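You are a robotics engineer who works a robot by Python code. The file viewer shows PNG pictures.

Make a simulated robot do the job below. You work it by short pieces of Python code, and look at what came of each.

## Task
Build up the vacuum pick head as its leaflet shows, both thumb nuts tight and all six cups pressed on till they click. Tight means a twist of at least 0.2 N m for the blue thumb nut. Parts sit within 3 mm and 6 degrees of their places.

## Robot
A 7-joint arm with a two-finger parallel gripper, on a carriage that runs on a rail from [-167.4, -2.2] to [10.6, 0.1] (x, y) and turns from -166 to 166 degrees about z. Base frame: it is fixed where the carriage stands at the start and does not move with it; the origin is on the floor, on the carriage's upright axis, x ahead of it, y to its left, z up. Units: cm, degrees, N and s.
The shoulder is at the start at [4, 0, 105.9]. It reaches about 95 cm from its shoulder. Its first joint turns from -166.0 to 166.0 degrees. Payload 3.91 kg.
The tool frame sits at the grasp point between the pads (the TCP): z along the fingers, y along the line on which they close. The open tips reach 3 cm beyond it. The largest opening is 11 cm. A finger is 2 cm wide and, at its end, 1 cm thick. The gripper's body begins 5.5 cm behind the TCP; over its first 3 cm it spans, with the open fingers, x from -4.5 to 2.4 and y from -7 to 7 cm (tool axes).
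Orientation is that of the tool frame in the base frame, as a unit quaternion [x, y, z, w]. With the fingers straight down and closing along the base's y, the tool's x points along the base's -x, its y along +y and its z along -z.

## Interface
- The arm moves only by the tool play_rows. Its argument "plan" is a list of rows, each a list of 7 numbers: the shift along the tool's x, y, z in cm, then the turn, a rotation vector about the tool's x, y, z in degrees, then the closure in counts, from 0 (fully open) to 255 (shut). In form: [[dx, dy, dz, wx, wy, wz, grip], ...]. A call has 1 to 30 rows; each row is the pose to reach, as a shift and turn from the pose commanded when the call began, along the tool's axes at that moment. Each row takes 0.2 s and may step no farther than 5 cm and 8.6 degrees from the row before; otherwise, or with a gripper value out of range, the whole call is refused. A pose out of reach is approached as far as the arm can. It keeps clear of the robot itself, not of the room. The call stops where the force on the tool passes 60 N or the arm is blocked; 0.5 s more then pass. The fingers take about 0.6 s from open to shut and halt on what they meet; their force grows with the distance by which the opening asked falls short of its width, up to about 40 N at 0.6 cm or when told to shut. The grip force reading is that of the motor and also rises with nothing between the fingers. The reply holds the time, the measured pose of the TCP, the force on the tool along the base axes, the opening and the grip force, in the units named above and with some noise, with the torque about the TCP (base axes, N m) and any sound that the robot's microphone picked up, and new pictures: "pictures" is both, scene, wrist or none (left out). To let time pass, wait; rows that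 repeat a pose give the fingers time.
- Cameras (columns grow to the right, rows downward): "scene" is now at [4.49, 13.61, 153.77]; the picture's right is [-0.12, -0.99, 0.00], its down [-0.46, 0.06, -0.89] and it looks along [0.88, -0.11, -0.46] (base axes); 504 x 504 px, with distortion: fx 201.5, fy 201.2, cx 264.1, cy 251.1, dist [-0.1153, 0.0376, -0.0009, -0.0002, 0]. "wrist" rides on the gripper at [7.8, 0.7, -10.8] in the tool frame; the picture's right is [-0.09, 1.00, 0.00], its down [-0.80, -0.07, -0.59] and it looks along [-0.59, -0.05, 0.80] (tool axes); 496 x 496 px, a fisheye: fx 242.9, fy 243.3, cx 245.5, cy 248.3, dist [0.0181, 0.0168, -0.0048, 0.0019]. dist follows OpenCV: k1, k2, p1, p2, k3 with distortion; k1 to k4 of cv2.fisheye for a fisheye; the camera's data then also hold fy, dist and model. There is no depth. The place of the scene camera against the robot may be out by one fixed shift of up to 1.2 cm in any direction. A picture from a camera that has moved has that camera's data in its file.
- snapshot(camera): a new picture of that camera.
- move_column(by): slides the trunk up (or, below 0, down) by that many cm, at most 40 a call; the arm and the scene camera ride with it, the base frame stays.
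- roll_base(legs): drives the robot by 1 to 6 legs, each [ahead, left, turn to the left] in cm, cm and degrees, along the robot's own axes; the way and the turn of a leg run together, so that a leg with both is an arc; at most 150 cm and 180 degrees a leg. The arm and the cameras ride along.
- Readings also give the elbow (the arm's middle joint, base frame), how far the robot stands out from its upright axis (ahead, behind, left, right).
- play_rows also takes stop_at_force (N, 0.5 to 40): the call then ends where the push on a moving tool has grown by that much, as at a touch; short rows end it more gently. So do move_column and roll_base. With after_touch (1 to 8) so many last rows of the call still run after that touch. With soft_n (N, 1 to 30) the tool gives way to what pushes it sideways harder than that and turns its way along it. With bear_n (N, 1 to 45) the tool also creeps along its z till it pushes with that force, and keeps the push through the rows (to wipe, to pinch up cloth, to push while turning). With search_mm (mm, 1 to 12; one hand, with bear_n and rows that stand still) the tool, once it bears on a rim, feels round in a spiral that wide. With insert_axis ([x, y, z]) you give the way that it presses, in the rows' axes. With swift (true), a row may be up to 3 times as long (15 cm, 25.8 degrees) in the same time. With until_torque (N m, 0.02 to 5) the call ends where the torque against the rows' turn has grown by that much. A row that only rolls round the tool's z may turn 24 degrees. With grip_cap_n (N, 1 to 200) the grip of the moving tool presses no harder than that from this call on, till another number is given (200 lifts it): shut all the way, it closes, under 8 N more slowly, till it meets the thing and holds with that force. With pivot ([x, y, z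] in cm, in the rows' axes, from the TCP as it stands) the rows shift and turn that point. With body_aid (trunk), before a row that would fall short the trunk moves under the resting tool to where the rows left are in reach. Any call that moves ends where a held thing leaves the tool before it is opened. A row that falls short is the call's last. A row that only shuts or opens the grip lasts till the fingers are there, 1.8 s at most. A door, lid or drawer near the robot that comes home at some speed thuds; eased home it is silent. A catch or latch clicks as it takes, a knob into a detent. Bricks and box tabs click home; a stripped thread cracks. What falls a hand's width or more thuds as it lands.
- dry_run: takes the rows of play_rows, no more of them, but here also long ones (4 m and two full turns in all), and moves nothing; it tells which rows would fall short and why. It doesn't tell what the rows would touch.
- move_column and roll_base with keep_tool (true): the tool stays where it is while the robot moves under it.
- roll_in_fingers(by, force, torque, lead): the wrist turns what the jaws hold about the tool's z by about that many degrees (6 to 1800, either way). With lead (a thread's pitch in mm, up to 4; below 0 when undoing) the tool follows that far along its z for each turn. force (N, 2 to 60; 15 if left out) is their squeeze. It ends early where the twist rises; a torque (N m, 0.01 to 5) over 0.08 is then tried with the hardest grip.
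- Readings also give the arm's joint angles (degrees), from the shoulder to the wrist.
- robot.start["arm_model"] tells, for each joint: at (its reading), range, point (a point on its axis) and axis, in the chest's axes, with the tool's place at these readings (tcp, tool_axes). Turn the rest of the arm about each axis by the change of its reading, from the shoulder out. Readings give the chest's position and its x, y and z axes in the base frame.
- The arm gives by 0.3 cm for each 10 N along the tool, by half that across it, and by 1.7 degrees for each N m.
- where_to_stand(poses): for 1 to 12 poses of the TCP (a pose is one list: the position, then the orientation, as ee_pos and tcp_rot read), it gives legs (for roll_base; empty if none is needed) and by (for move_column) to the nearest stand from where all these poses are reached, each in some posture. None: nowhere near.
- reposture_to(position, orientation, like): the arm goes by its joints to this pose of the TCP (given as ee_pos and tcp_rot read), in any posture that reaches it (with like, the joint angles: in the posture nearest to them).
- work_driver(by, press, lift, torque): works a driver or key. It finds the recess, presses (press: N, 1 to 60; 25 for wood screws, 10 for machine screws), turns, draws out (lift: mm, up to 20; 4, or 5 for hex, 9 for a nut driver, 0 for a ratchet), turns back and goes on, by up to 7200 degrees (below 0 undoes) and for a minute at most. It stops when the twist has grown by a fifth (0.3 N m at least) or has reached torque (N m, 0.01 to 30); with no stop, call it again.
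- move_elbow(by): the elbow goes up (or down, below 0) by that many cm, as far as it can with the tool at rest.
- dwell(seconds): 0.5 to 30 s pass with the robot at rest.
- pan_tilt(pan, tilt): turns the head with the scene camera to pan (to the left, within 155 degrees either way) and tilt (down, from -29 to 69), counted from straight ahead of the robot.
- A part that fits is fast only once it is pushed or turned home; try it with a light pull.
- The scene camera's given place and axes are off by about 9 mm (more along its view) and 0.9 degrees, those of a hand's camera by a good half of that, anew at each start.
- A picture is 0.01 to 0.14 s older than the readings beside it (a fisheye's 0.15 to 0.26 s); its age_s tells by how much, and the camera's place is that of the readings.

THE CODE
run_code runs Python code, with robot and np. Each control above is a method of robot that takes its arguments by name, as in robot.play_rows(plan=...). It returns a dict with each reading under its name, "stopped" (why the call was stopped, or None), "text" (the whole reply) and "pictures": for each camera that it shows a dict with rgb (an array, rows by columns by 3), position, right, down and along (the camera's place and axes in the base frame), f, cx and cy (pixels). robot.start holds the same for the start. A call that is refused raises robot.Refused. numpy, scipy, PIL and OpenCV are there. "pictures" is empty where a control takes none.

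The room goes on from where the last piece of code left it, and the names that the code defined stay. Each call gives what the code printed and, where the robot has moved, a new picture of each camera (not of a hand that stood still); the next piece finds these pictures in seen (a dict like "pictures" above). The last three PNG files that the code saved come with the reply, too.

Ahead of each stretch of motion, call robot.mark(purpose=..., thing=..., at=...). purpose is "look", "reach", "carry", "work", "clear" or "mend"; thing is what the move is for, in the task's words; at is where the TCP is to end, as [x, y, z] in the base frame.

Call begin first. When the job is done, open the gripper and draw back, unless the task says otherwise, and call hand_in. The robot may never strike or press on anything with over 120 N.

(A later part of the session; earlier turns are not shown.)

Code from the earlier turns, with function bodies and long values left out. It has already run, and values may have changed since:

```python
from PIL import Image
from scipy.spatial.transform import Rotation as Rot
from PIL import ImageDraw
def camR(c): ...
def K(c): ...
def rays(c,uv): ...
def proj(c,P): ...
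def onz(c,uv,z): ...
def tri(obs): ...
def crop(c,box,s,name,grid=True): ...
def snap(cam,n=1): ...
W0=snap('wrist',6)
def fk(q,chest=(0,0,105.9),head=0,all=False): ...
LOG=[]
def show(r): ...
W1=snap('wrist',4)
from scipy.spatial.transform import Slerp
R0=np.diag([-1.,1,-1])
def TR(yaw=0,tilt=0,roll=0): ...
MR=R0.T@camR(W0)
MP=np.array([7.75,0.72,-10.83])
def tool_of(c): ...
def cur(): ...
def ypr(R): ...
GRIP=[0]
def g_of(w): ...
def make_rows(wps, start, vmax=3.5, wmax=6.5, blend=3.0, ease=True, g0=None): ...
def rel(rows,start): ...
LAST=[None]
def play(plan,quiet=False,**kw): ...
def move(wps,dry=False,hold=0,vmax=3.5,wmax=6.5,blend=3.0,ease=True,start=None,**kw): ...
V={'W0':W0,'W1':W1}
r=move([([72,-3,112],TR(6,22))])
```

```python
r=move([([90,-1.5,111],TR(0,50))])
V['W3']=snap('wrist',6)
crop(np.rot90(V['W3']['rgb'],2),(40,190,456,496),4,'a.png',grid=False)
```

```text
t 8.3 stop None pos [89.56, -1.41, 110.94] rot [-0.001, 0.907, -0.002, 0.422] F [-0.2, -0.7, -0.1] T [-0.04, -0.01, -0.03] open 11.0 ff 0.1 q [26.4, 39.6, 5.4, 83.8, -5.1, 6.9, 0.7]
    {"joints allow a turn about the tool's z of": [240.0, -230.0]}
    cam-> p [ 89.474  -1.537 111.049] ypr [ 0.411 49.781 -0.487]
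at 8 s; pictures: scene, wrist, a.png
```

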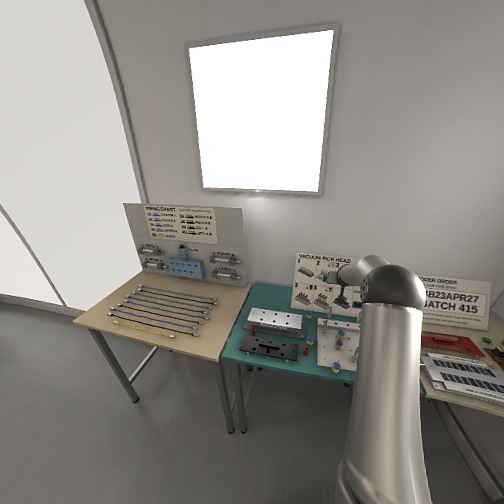

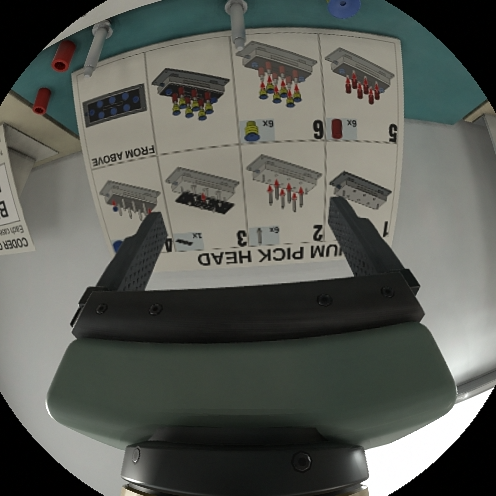

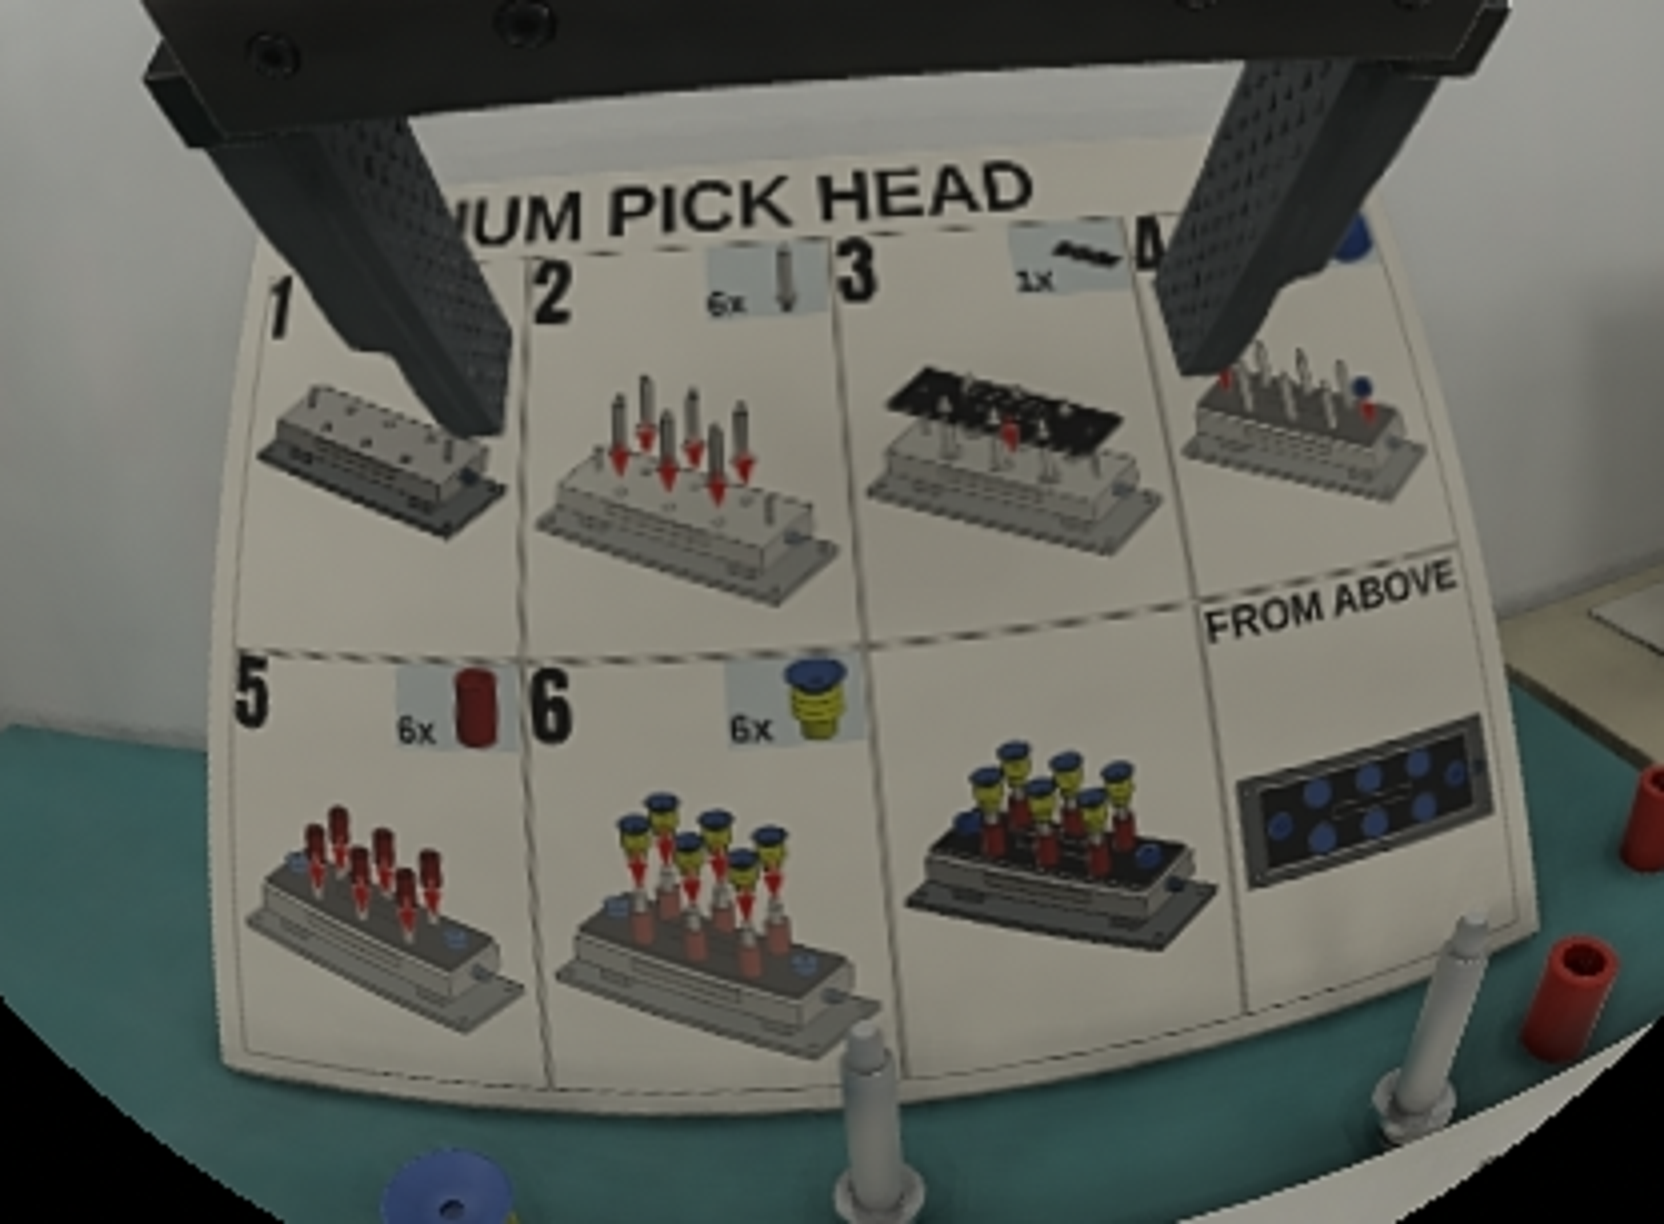

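```python
S2=snap('scene',8)
crop(S2,(215,245,365,390),9,'a.png')
crop(V['W2'],(280,0,496,220),6,'b.png')
crop(V['W1b'],(100,130,460,300),4,'c.png')
```

```text
at 8 s; pictures: a.png, b.png, c.png
```

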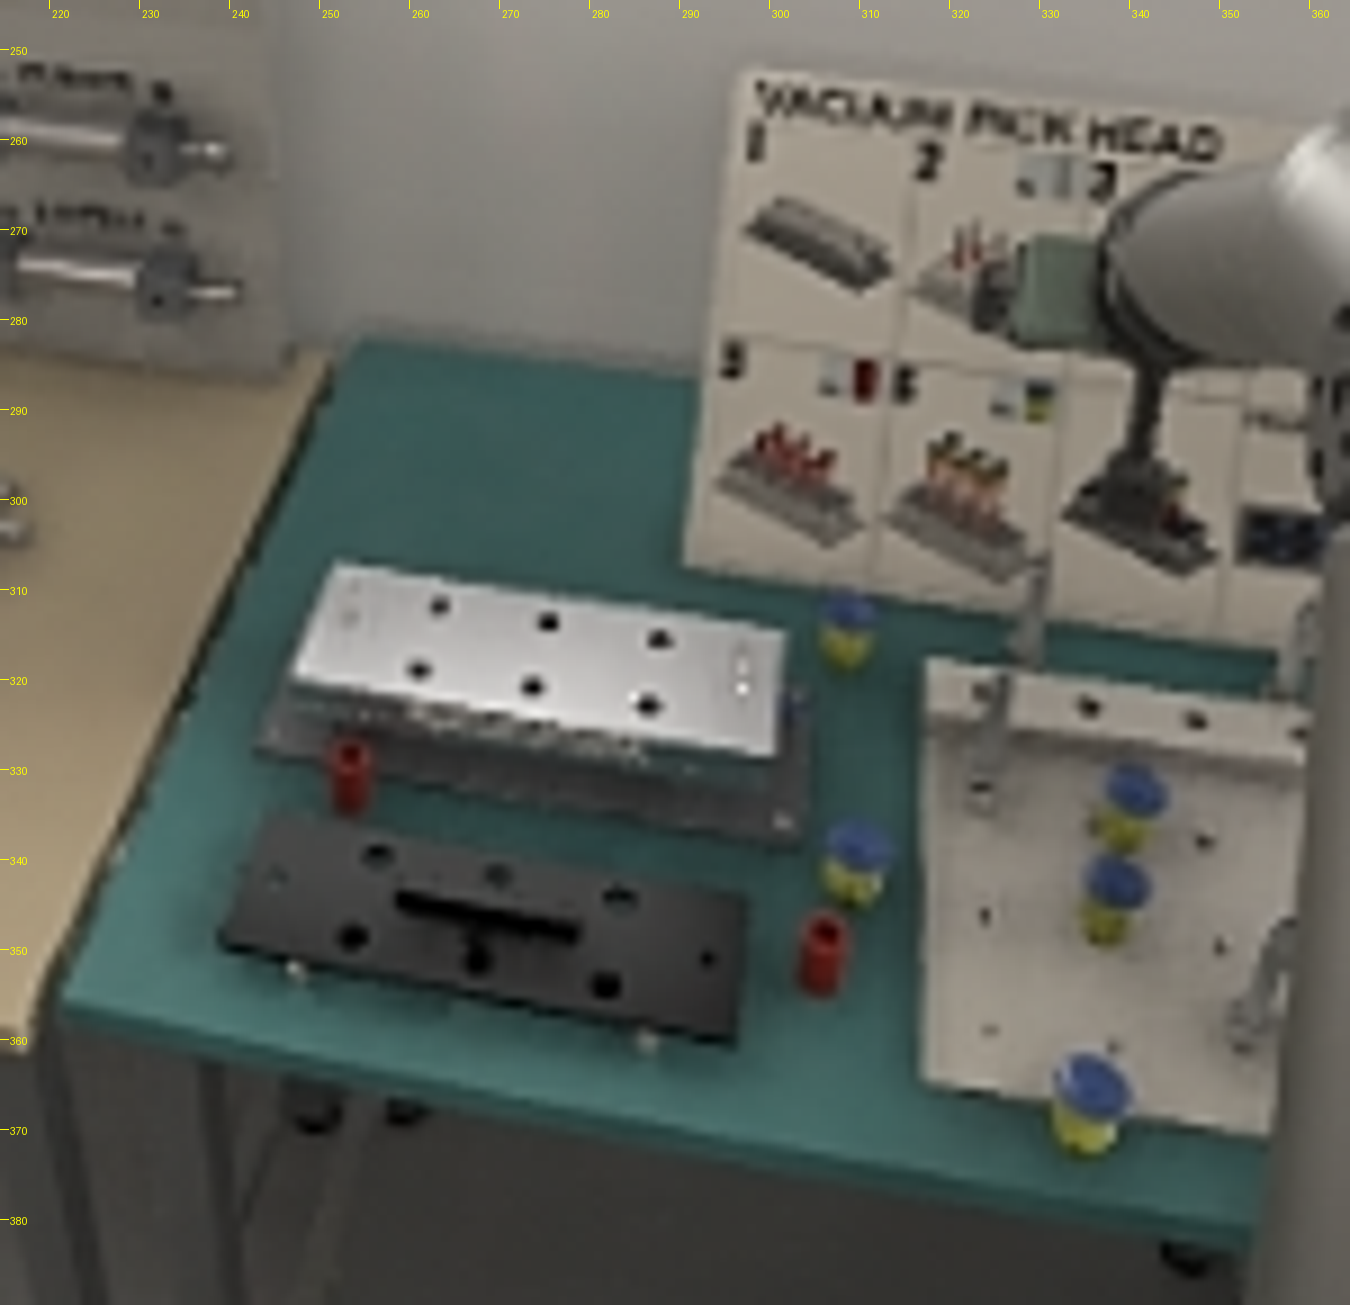

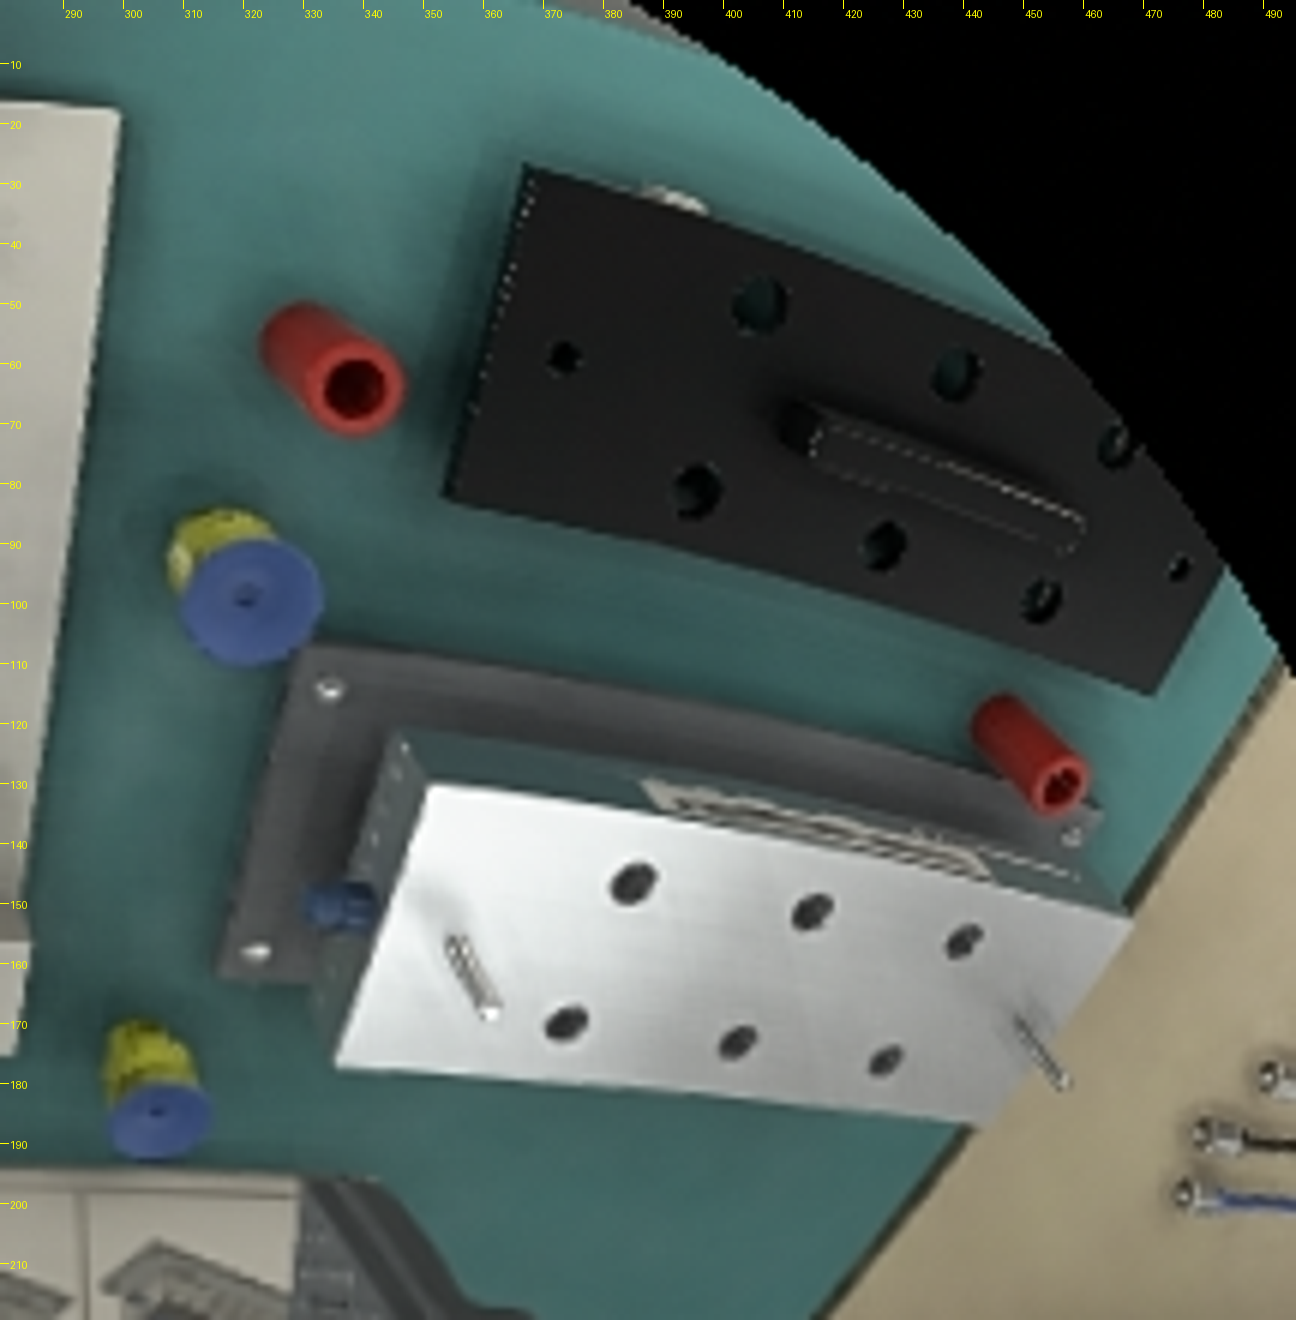

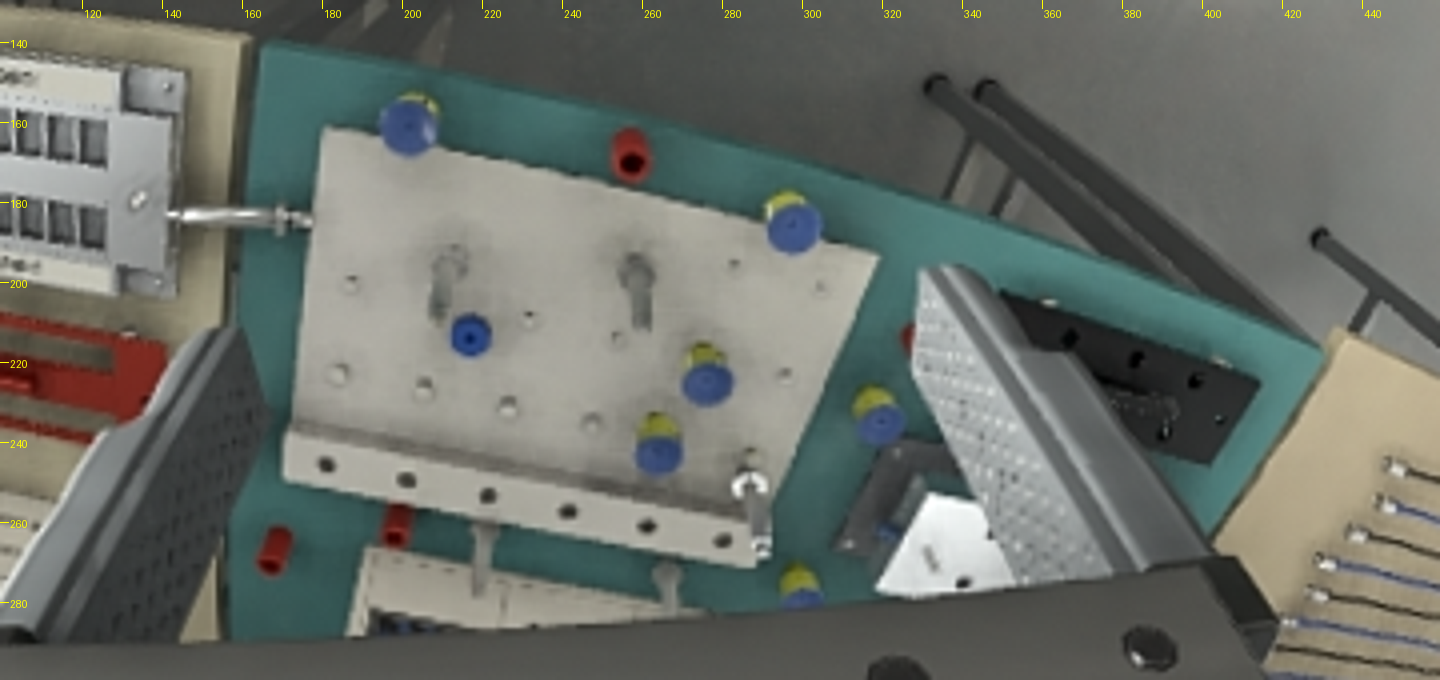

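```python
crop(V['W2'],(0,0,310,230),5,'a.png')
crop(V['W3'],(0,0,400,130),4,'b.png')
crop(V['W3'],(60,180,440,350),4,'c.png')
```

```text
at 8 s; pictures: a.png, b.png, c.png
```

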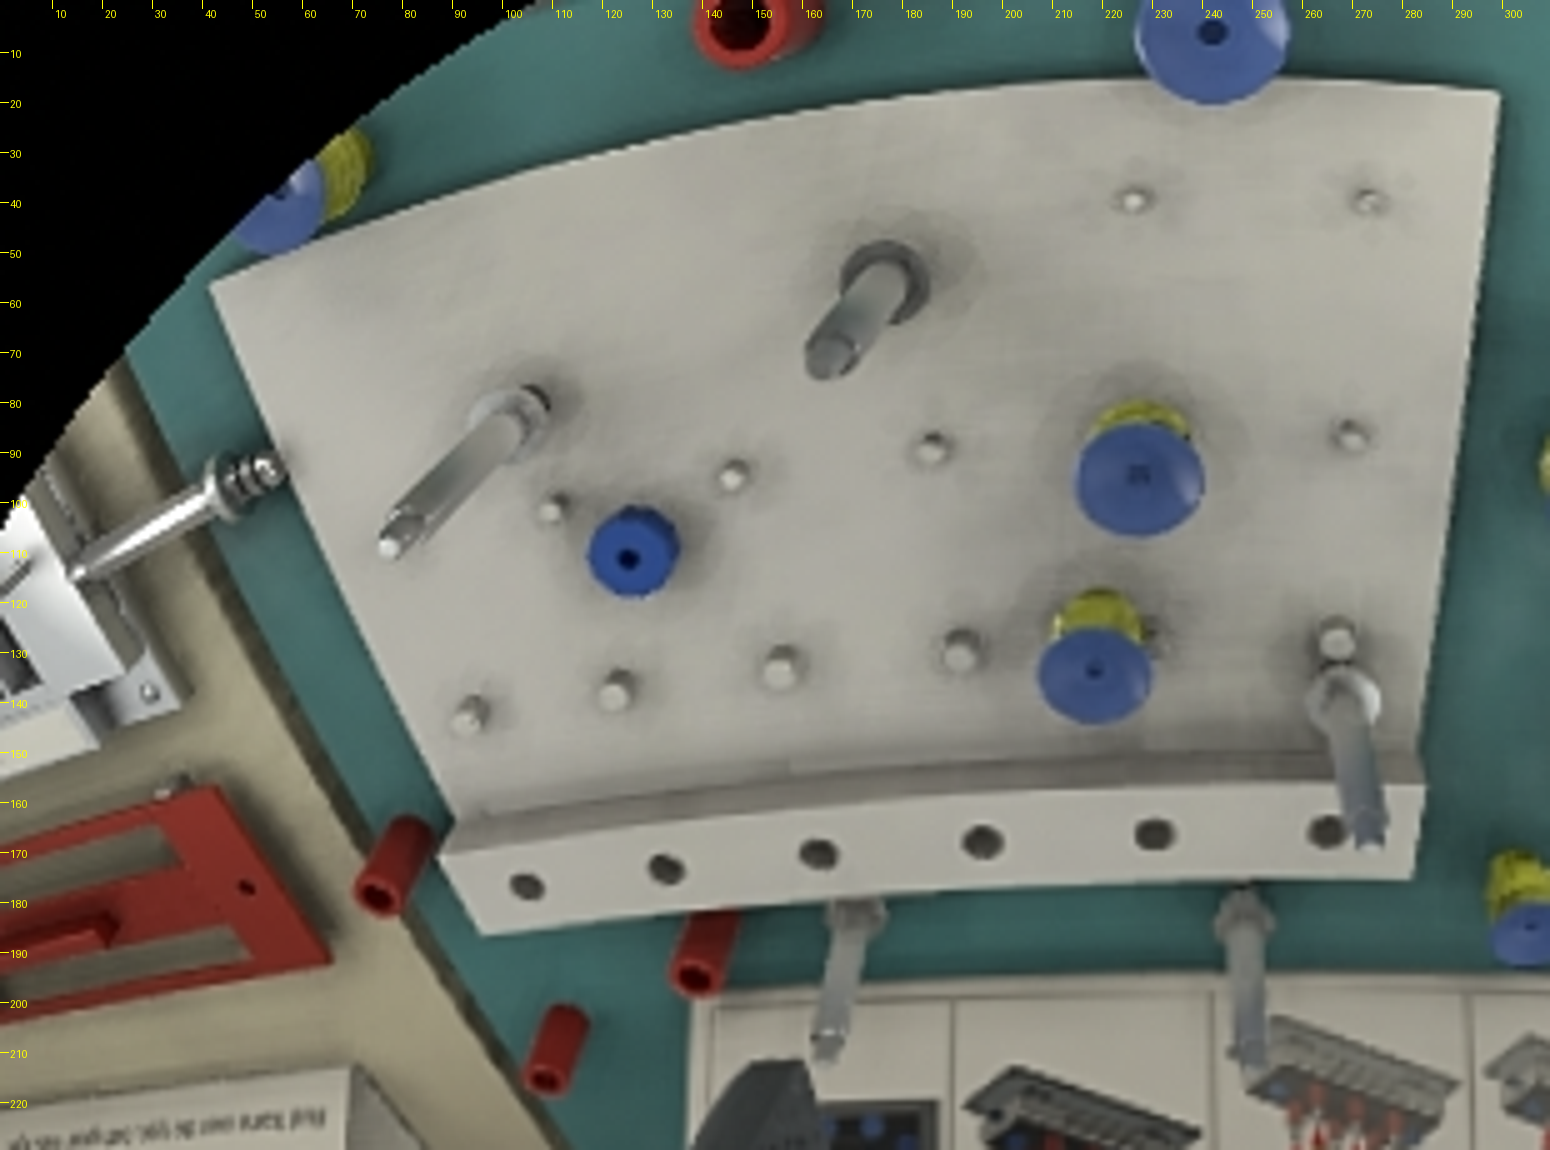

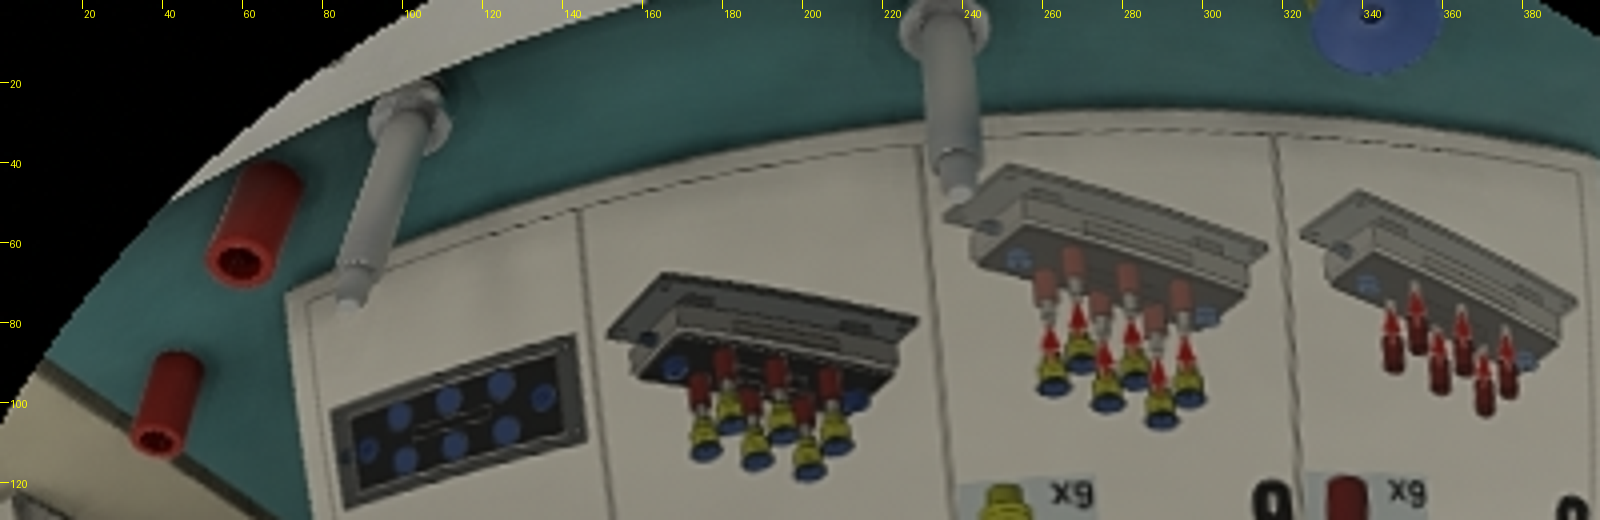

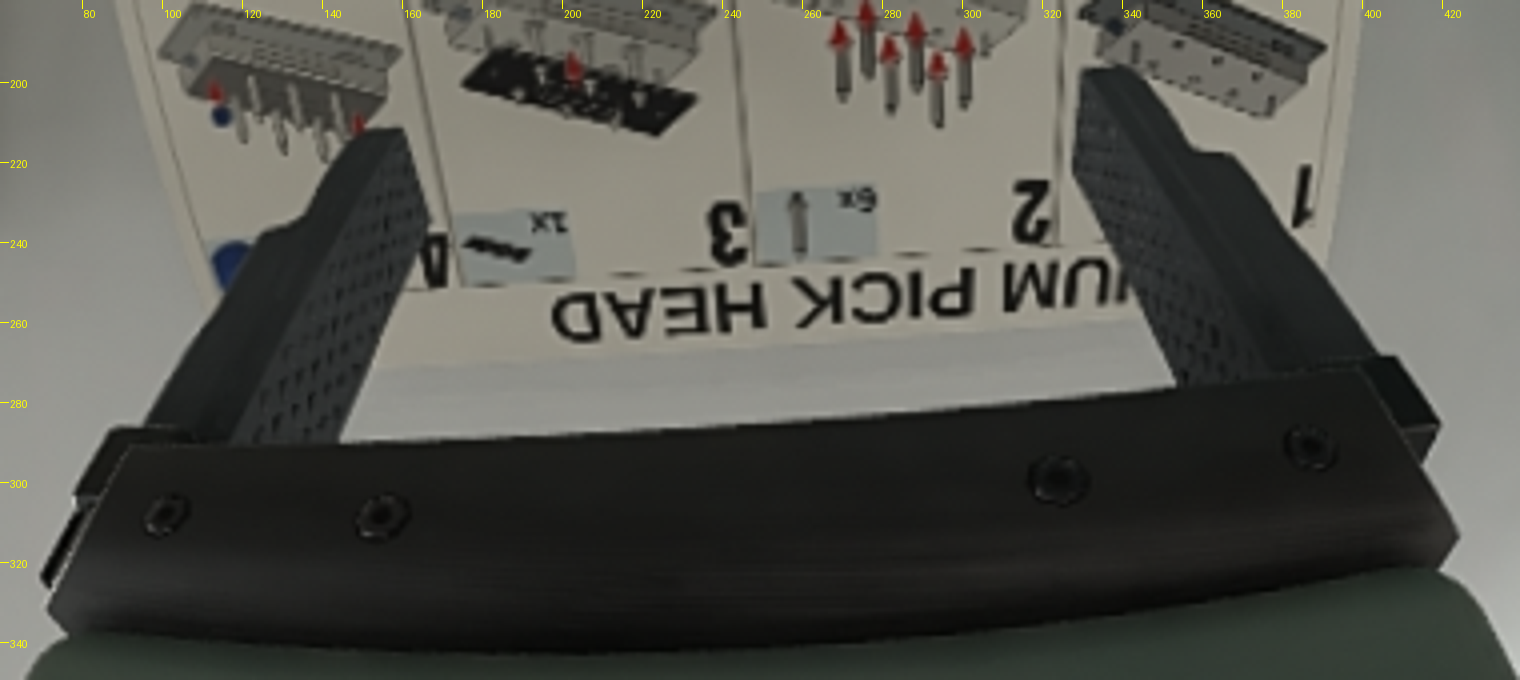

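```python
from scipy.optimize import least_squares
from scipy import ndimage as ndi
def cv(box,s,X,Y): return (box[0]+X/s-.5,box[1]+Y/s-.5)
def blob(c,uv,r,ch=None,sign=-1):
    g=c['rgb'].astype(float); g=g.mean(2) if ch is None else g[:,:,ch]
    u,v=uv
    for it in range(4):
        xs=np.arange(-r*1.4,r*1.4+.01,.25); X,Y=np.meshgrid(xs,xs)
        I=ndi.map_coordinates(g,[v+Y,u+X],order=1,mode='nearest')*sign; d=np.hypot(X,Y)
        bg=np.median(I[(d>r*.95)&(d<r*1.3)]); fg=np.percentile(I[d<r*.8],85)
        w=np.clip((I-bg)/(fg-bg+1e-6)*2.5-.75,0,1)*(d<r)
        if w.sum()<1: return uv
        u+=(w*X).sum()/w.sum(); v+=(w*Y).sum()/w.sum()
    return (u,v)
OB={}
def ob(name,view,uv,r=None,w=1.,ch=None):
    if r: 
        n=blob(V[view],uv,r,ch)
        if np.hypot(n[0]-uv[0],n[1]-uv[1])>1.5: print('moved',name,view,uv,n)
        uv=n
    OB.setdefault(name,{})[view]=(np.array(uv,float),w)
A=((0,0),5);B=((110,140),6);C=((100,130),4);D=((280,0),6);E=((0,0),4);F0=((230,220),5)
for i,p in enumerate([(527,886),(667,869),(819,854),(983,842),(1155,834)]): ob('k%d'%i,'W2',cv(*A,*p),5.5)
for i,p in enumerate([(385,751),(520,779),(654,804),(787,829),(917,852)]): ob('k%d'%i,'W1',cv(*B,*p),3.6)
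for i,p in enumerate([(326,464),(406,480),(488,496),(568,511),(646,526)]): ob('k%d'%i,'W1b',cv(*C,*p),3.3)
ob('n1','W2',cv(*A,628,558),4,ch=2);ob('n1','W1',cv(*B,620,553),2.6,ch=2);ob('n1','W1b',cv(*C,470,336),2.3,ch=2)
ob('c4','W2',cv(*A,1139,474),4,.7,2);ob('c4','W1',cv(*B,1020,629),2.6,.7,2)
ob('c3','W2',cv(*A,1095,669),3.5,.7,2);ob('c3','W1',cv(*B,937,742),2.4,.7,2)
ob('c2','W2',cv(*D,246,596),3.5,.7,2);ob('c2','W1',cv(*B,1304,688),2.2,.7,2)
ob('c5','W2',cv(*A,1213,32),4.5,.7,2);ob('c5','W1',cv(*B,1171,371),2.6,.7,2);ob('c5','W1b',cv(*C,793,224),2.4,.5,2)
ob('c6','W1',cv(*B,510,199),2.6,.5,2);ob('c6','W1b',cv(*C,408,123),2.3,.5,2);ob('c6','W0',cv(*F0,268,205),2,.5,2)
ob('c1','W2',cv(*D,157,1112),2.6,.7,2);ob('c1','W3',cv(*E,1371,14),None,.5)
ob('r3','W1',cv(*B,897,266),4.6,1,0);ob('r3','W1b',cv(*C,632,162),4,1,0);ob('r3','W0',cv(*F0,524,171),3,1,0);ob('r3','W2',cv(*A,741,22),None,.3)
ob('r4','W2',cv(*A,696,975),3.7,1,0);ob('r4','W3',cv(*E,238,261),None,1);ob('r4','W1',cv(*B,500,869),None,.5)
ob('r5','W2',cv(*A,547,1078),None,.7);ob('r5','W3',cv(*E,157,440),None,1);ob('r5','W1b',cv(*C,270,564),None,.5)
ob('trayA','W2',cv(*A,209,285),None,.7);ob('trayA','W1',cv(*B,370,195),None,.7);ob('trayA','W1b',cv(*C,326,127),None,.7);ob('trayA','W0',cv(*F0,159,204),None,.7)
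ob('trayB','W2',cv(*A,1500,91),None,.7);ob('trayB','W1b',cv(*C,880,256),None,.7)
ob('rackA','W2',cv(*A,481,936),None,.7);ob('rackA','W1',cv(*B,315,772),None,.7);ob('rackA','W1b',cv(*C,282,478),None,.7)
ob('s5','W2',cv(*A,826,1058),None,.5);ob('s5','W3',cv(*E,349,303),None,.7)
ob('s6','W2',cv(*A,1253,1074),None,.3);ob('s6','W3',cv(*E,959,193),None,.7)
ob('leafR','W2',cv(*A,692,988),None,.7);ob('leafR','W3',cv(*E,285,292),None,.7);ob('leafR','W1b',cv(*C,366,546),None,.5)
ob('lg1','W2',cv(*A,952,997),None,.7);ob('lg1','W3',cv(*E,579,209),None,.7)
ob('lg2','W2',cv(*A,1212,991),None,.7);ob('lg2','W3',cv(*E,919,146),None,.7)
ob('lg3','W2',cv(*A,1469,993),None,.7);ob('lg3','W3',cv(*E,1274,136),None,.7)
for n,p,q in [('h1',(633,883),(958,370)),('h2',(812,912),(1029,357)),('h3',(964,941),(1096,343)),('h5',(738,1042),(1002,406)),('h6',(886,1060),(1066,393))]:
    ob(n,'W2',cv(*D,*p),5); ob(n,'W0',cv(*F0,*q),2.6)
ob('h4','W2',cv(*D,566,1023),5); ob('h4','W1b',cv(*C,963,583),2.6,.5)
ob('pR','W2',cv(*D,564,357),4,.7); ob('pR','W0',cv(*F0,936,193),2.3,.5)
CAL=np.zeros(6)
def fix(c,cal=None):
    cal=CAL if cal is None else cal
    p,R=tool_of(c); Rc=R@Rot.from_rotvec(np.radians(cal[3:6])).as_matrix()@MR
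    d=dict(c); d['position']=p+R@(MP+cal[:3]); d['right'],d['down'],d['along']=Rc.T; return d
TC={'position':MP,'right':MR[:,0],'down':MR[:,1],'along':MR[:,2],**{k:W0[k] for k in('f','fy','cx','cy','dist','model')}}
def toolcam(cal=None):
    cal=CAL if cal is None else cal
    d=dict(TC); d['position']=MP+cal[:3]; d['right'],d['down'],d['along']=(Rot.from_rotvec(np.radians(cal[3:6])).as_matrix()@MR).T; return d
PTS={}
def ba(verbose=True):
    global CAL
    names=[n for n in OB if len(OB[n])>=2]
    P0=np.array([tri([(fix(V[v]),o[0]) for v,o in OB[n].items()])[0] for n in names])
    views=sorted({v for n in names for v in OB[n]})
    idx={v:[i for i,n in enumerate(names) if v in OB[n]] for v in views}
    uv={v:np.array([OB[names[i]][v][0] for i in idx[v]]) for v in views}; ww={v:np.array([OB[names[i]][v][1] for i in idx[v]]) for v in views}
    def f(x):
        P=x[6:].reshape(-1,3); out=[x[:3]/.5*.3,x[3:6]/.5*.3]
        for v in views: out.append(((proj(fix(V[v],x[:6]),P[idx[v]])-uv[v])*ww[v][:,None]).ravel())
        return np.concatenate(out)
    s=least_squares(f,np.r_[CAL,P0.ravel()],loss='soft_l1',f_scale=.4)
    CAL=s.x[:6]; cov=np.linalg.inv(s.jac.T@s.jac)*.3**2; sd=np.sqrt(np.diag(cov))
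    print('CAL',CAL,'sd',sd[:6],'rms',np.sqrt(np.mean(s.fun**2)))
    for i,n in enumerate(names):
        PTS[n]=s.x[6+3*i:9+3*i]
        if verbose: print(n,PTS[n],'sd',np.round(sd[6+3*i:9+3*i],2),{v:np.round(proj(fix(V[v]),PTS[n])[0]-o[0],1).tolist() for v,o in OB[n].items()})
ba()
tips=[[1,-5.5,3],[-1,-5.5,3],[1,5.5,3],[-1,5.5,3]]
print(proj(TC,tips),proj(toolcam(),tips))
```

```text
moved k4 W1 (262.33333333333337, 281.5) (np.float64(262.3239635321348), np.float64(283.7144776006505))
moved c3 W1 (265.66666666666663, 263.1666666666667) (np.float64(266.29289226345685), np.float64(259.4145943878442))
moved c2 W1 (326.83333333333337, 254.16666666666669) (np.float64(325.8204821302607), np.float64(252.15198869398827))
moved c1 W2 (305.6666666666667, 184.83333333333334) (np.float64(305.72482776266247), np.float64(183.0863893878903))
CAL [-0.439  0.28  -0.054  0.428 -0.68   0.309] sd [0.123 0.241 0.244 0.19  0.146 0.069] rms 0.2830995190205492
k0 [ 87.164 -26.5    88.77 ] sd [0.19 0.24 0.32] {'W2': [0.0, 0.0], 'W1': [0.2, 0.1], 'W1b': [-0.3, -0.2]}
k1 [ 87.109 -20.884  88.747] sd [0.19 0.23 0.33] {'W2': [-0.0, -0.0], 'W1': [0.1, 0.0], 'W1b': [-0.1, -0.0]}
k2 [ 87.085 -15.289  88.668] sd [0.2  0.22 0.34] {'W2': [-0.0, -0.1], 'W1': [0.1, 0.1], 'W1b': [-0.2, 0.0]}
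k3 [86.97  -9.679 88.711] sd [0.21 0.21 0.35] {'W2': [0.0, -0.1], 'W1': [0.0, 0.1], 'W1b': [-0.1, 0.0]}
k4 [86.838 -4.079 88.841] sd [0.25 0.21 0.41] {'W2': [-0.1, 0.2], 'W1': [0.2, -1.8], 'W1b': [-0.1, 0.2]}
n1 [ 75.781 -18.747  88.015] sd [0.16 0.22 0.34] {'W2': [-0.0, 0.1], 'W1': [0.2, -0.1], 'W1b': [-0.1, 0.0]}
c4 [73.987 -4.126 89.731] sd [0.22 0.21 0.45] {'W2': [-0.1, 0.2], 'W1': [0.3, -0.3]}
c3 [79.79  -5.511 89.742] sd [0.33 0.21 0.58] {'W2': [0.1, -0.5], 'W1': [-0.5, 3.1]}
c2 [75.355  8.911 86.652] sd [0.3  0.3  0.62] {'W2': [-0.1, 0.1], 'W1': [0.1, -0.1]}
c5 [63.199 -2.424 88.718] sd [0.16 0.21 0.44] {'W2': [-0.0, 0.0], 'W1': [-0.2, -0.3], 'W1b': [1.1, 0.9]}
c6 [ 62.824 -24.498  89.114] sd [0.28 0.23 0.47] {'W1': [-0.0, 0.1], 'W1b': [0.1, -0.1], 'W0': [-0.1, 0.0]}
c1 [90.371  9.219 88.942] sd [0.48 0.28 0.65] {'W2': [0.9, 0.2], 'W3': [-0.7, -0.2]}
r3 [ 62.048 -12.316  89.269] sd [0.18 0.2  0.34] {'W1': [0.0, 0.0], 'W1b': [-0.0, 0.0], 'W0': [0.1, -0.1], 'W2': [-0.5, 0.5]}
r4 [ 90.96  -20.693  90.251] sd [0.26 0.28 0.38] {'W2': [-0.1, -0.5], 'W3': [0.1, 0.2], 'W1': [1.4, 0.3]}
r5 [ 96.204 -29.482  90.146] sd [0.27 0.34 0.37] {'W2': [-0.6, 0.1], 'W3': [0.1, -0.0], 'W1b': [0.5, 0.1]}
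trayA [ 64.742 -29.707  86.461] sd [0.16 0.23 0.31] {'W2': [0.1, -0.1], 'W1': [-0.1, 0.4], 'W1b': [-0.2, -0.4], 'W0': [0.1, 0.0]}
trayB [64.353  4.373 86.335] sd [0.18 0.24 0.59] {'W2': [0.0, -0.0], 'W1b': [-0.1, 0.0]}
rackA [ 89.126 -29.474  88.844] sd [0.23 0.26 0.35] {'W2': [-0.0, -0.3], 'W1': [0.0, 0.3], 'W1b': [-0.1, 0.1]}
s5 [ 89.973 -14.593  95.391] sd [0.32 0.31 0.42] {'W2': [-0.4, 1.0], 'W3': [0.1, -0.2]}
s6 [90.996 -0.946 95.448] sd [0.7  0.22 0.8 ] {'W2': [0.7, -0.2], 'W3': [-0.1, 0.0]}
leafR [ 94.986 -23.05   87.093] sd [0.28 0.29 0.4 ] {'W2': [-0.3, 0.7], 'W3': [0.1, -0.2], 'W1b': [0.2, -0.8]}
lg1 [ 95.431 -12.139  87.757] sd [0.43 0.29 0.54] {'W2': [0.1, -0.1], 'W3': [-0.0, 0.1]}
lg2 [95.741 -2.097 87.524] sd [0.57 0.22 0.68] {'W2': [0.2, -0.1], 'W3': [-0.1, 0.1]}
lg3 [95.478  7.896 87.901] sd [0.62 0.26 0.72] {'W2': [0.4, 0.1], 'W3': [-0.2, -0.0]}
h1 [79.603 19.442 90.979] sd [0.34 0.33 0.52] {'W2': [0.1, -0.0], 'W0': [-0.2, 0.0]}
h2 [79.509 25.489 90.988] sd [0.35 0.39 0.55] {'W2': [0.1, 0.0], 'W0': [-0.1, -0.0]}
h3 [79.582 31.828 90.76 ] sd [0.36 0.46 0.57] {'W2': [0.0, 0.0], 'W0': [-0.1, -0.0]}
h5 [84.723 25.955 90.652] sd [0.47 0.47 0.61] {'W2': [0.1, 0.0], 'W0': [-0.3, 0.0]}
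h6 [84.493 31.878 90.817] sd [0.47 0.54 0.62] {'W2': [-0.0, -0.0], 'W0': [0.0, 0.0]}
h4 [86.983 21.885 87.993] sd [7.21 6.98 8.81] {'W2': [0.0, 0.0], 'W1b': [-0.1, -0.0]}
pR [67.799 14.627 87.466] sd [0.22 0.27 0.53] {'W2': [0.0, -0.0], 'W0': [-0.2, 0.0]}
[[161.425 212.41 ]
 [168.875 237.208]
 [328.748 199.161]
 [326.168 225.562]] [[158.08  203.887]
 [165.812 229.073]
 [326.942 189.716]
 [324.683 216.843]]
at 8 s; pictures: none, as the robot has not moved
```

```python
def overlay(c,box,s,name,lines=(),pts=(),gain=1.,rgb=None):
    rgb=c['rgb'] if rgb is None else rgb
    crop(np.clip(rgb*float(gain),0,255),box,s,name); im=Image.open(name); d=ImageDraw.Draw(im)
    for L in lines:
        col=(255,0,255)
        if isinstance(L,tuple): L,col=L
        q=(proj(c,L)-box[:2]+.5)*s; d.line([tuple(x) for x in q],fill=col)
    for P in pts:
        q=((proj(c,P)-box[:2]+.5)*s)[0]; d.line([q[0]-5,q[1],q[0]+5,q[1]],fill=(0,255,0)); d.line([q[0],q[1]-5,q[0],q[1]+5],fill=(0,255,0))
    im.save(name)
def seg(*P,n=12):
    return np.concatenate([np.linspace(P[i],P[i+1],n) for i in range(len(P)-1)])
def pads(w): return [seg([1,s*w/2,-5],[1,s*w/2,3],[-1,s*w/2,3],[-1,s*w/2,-5]) for s in(-1,1)]
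overlay(TC,(70,185,200,305),10,'a.png',pads(11),rgb=V['W3']['rgb'],gain=1.8)
overlay(TC,(300,180,430,300),10,'b.png',pads(11),rgb=V['W0']['rgb'],gain=1.2)
```

```text
at 8 s; pictures: a.png, b.png
```

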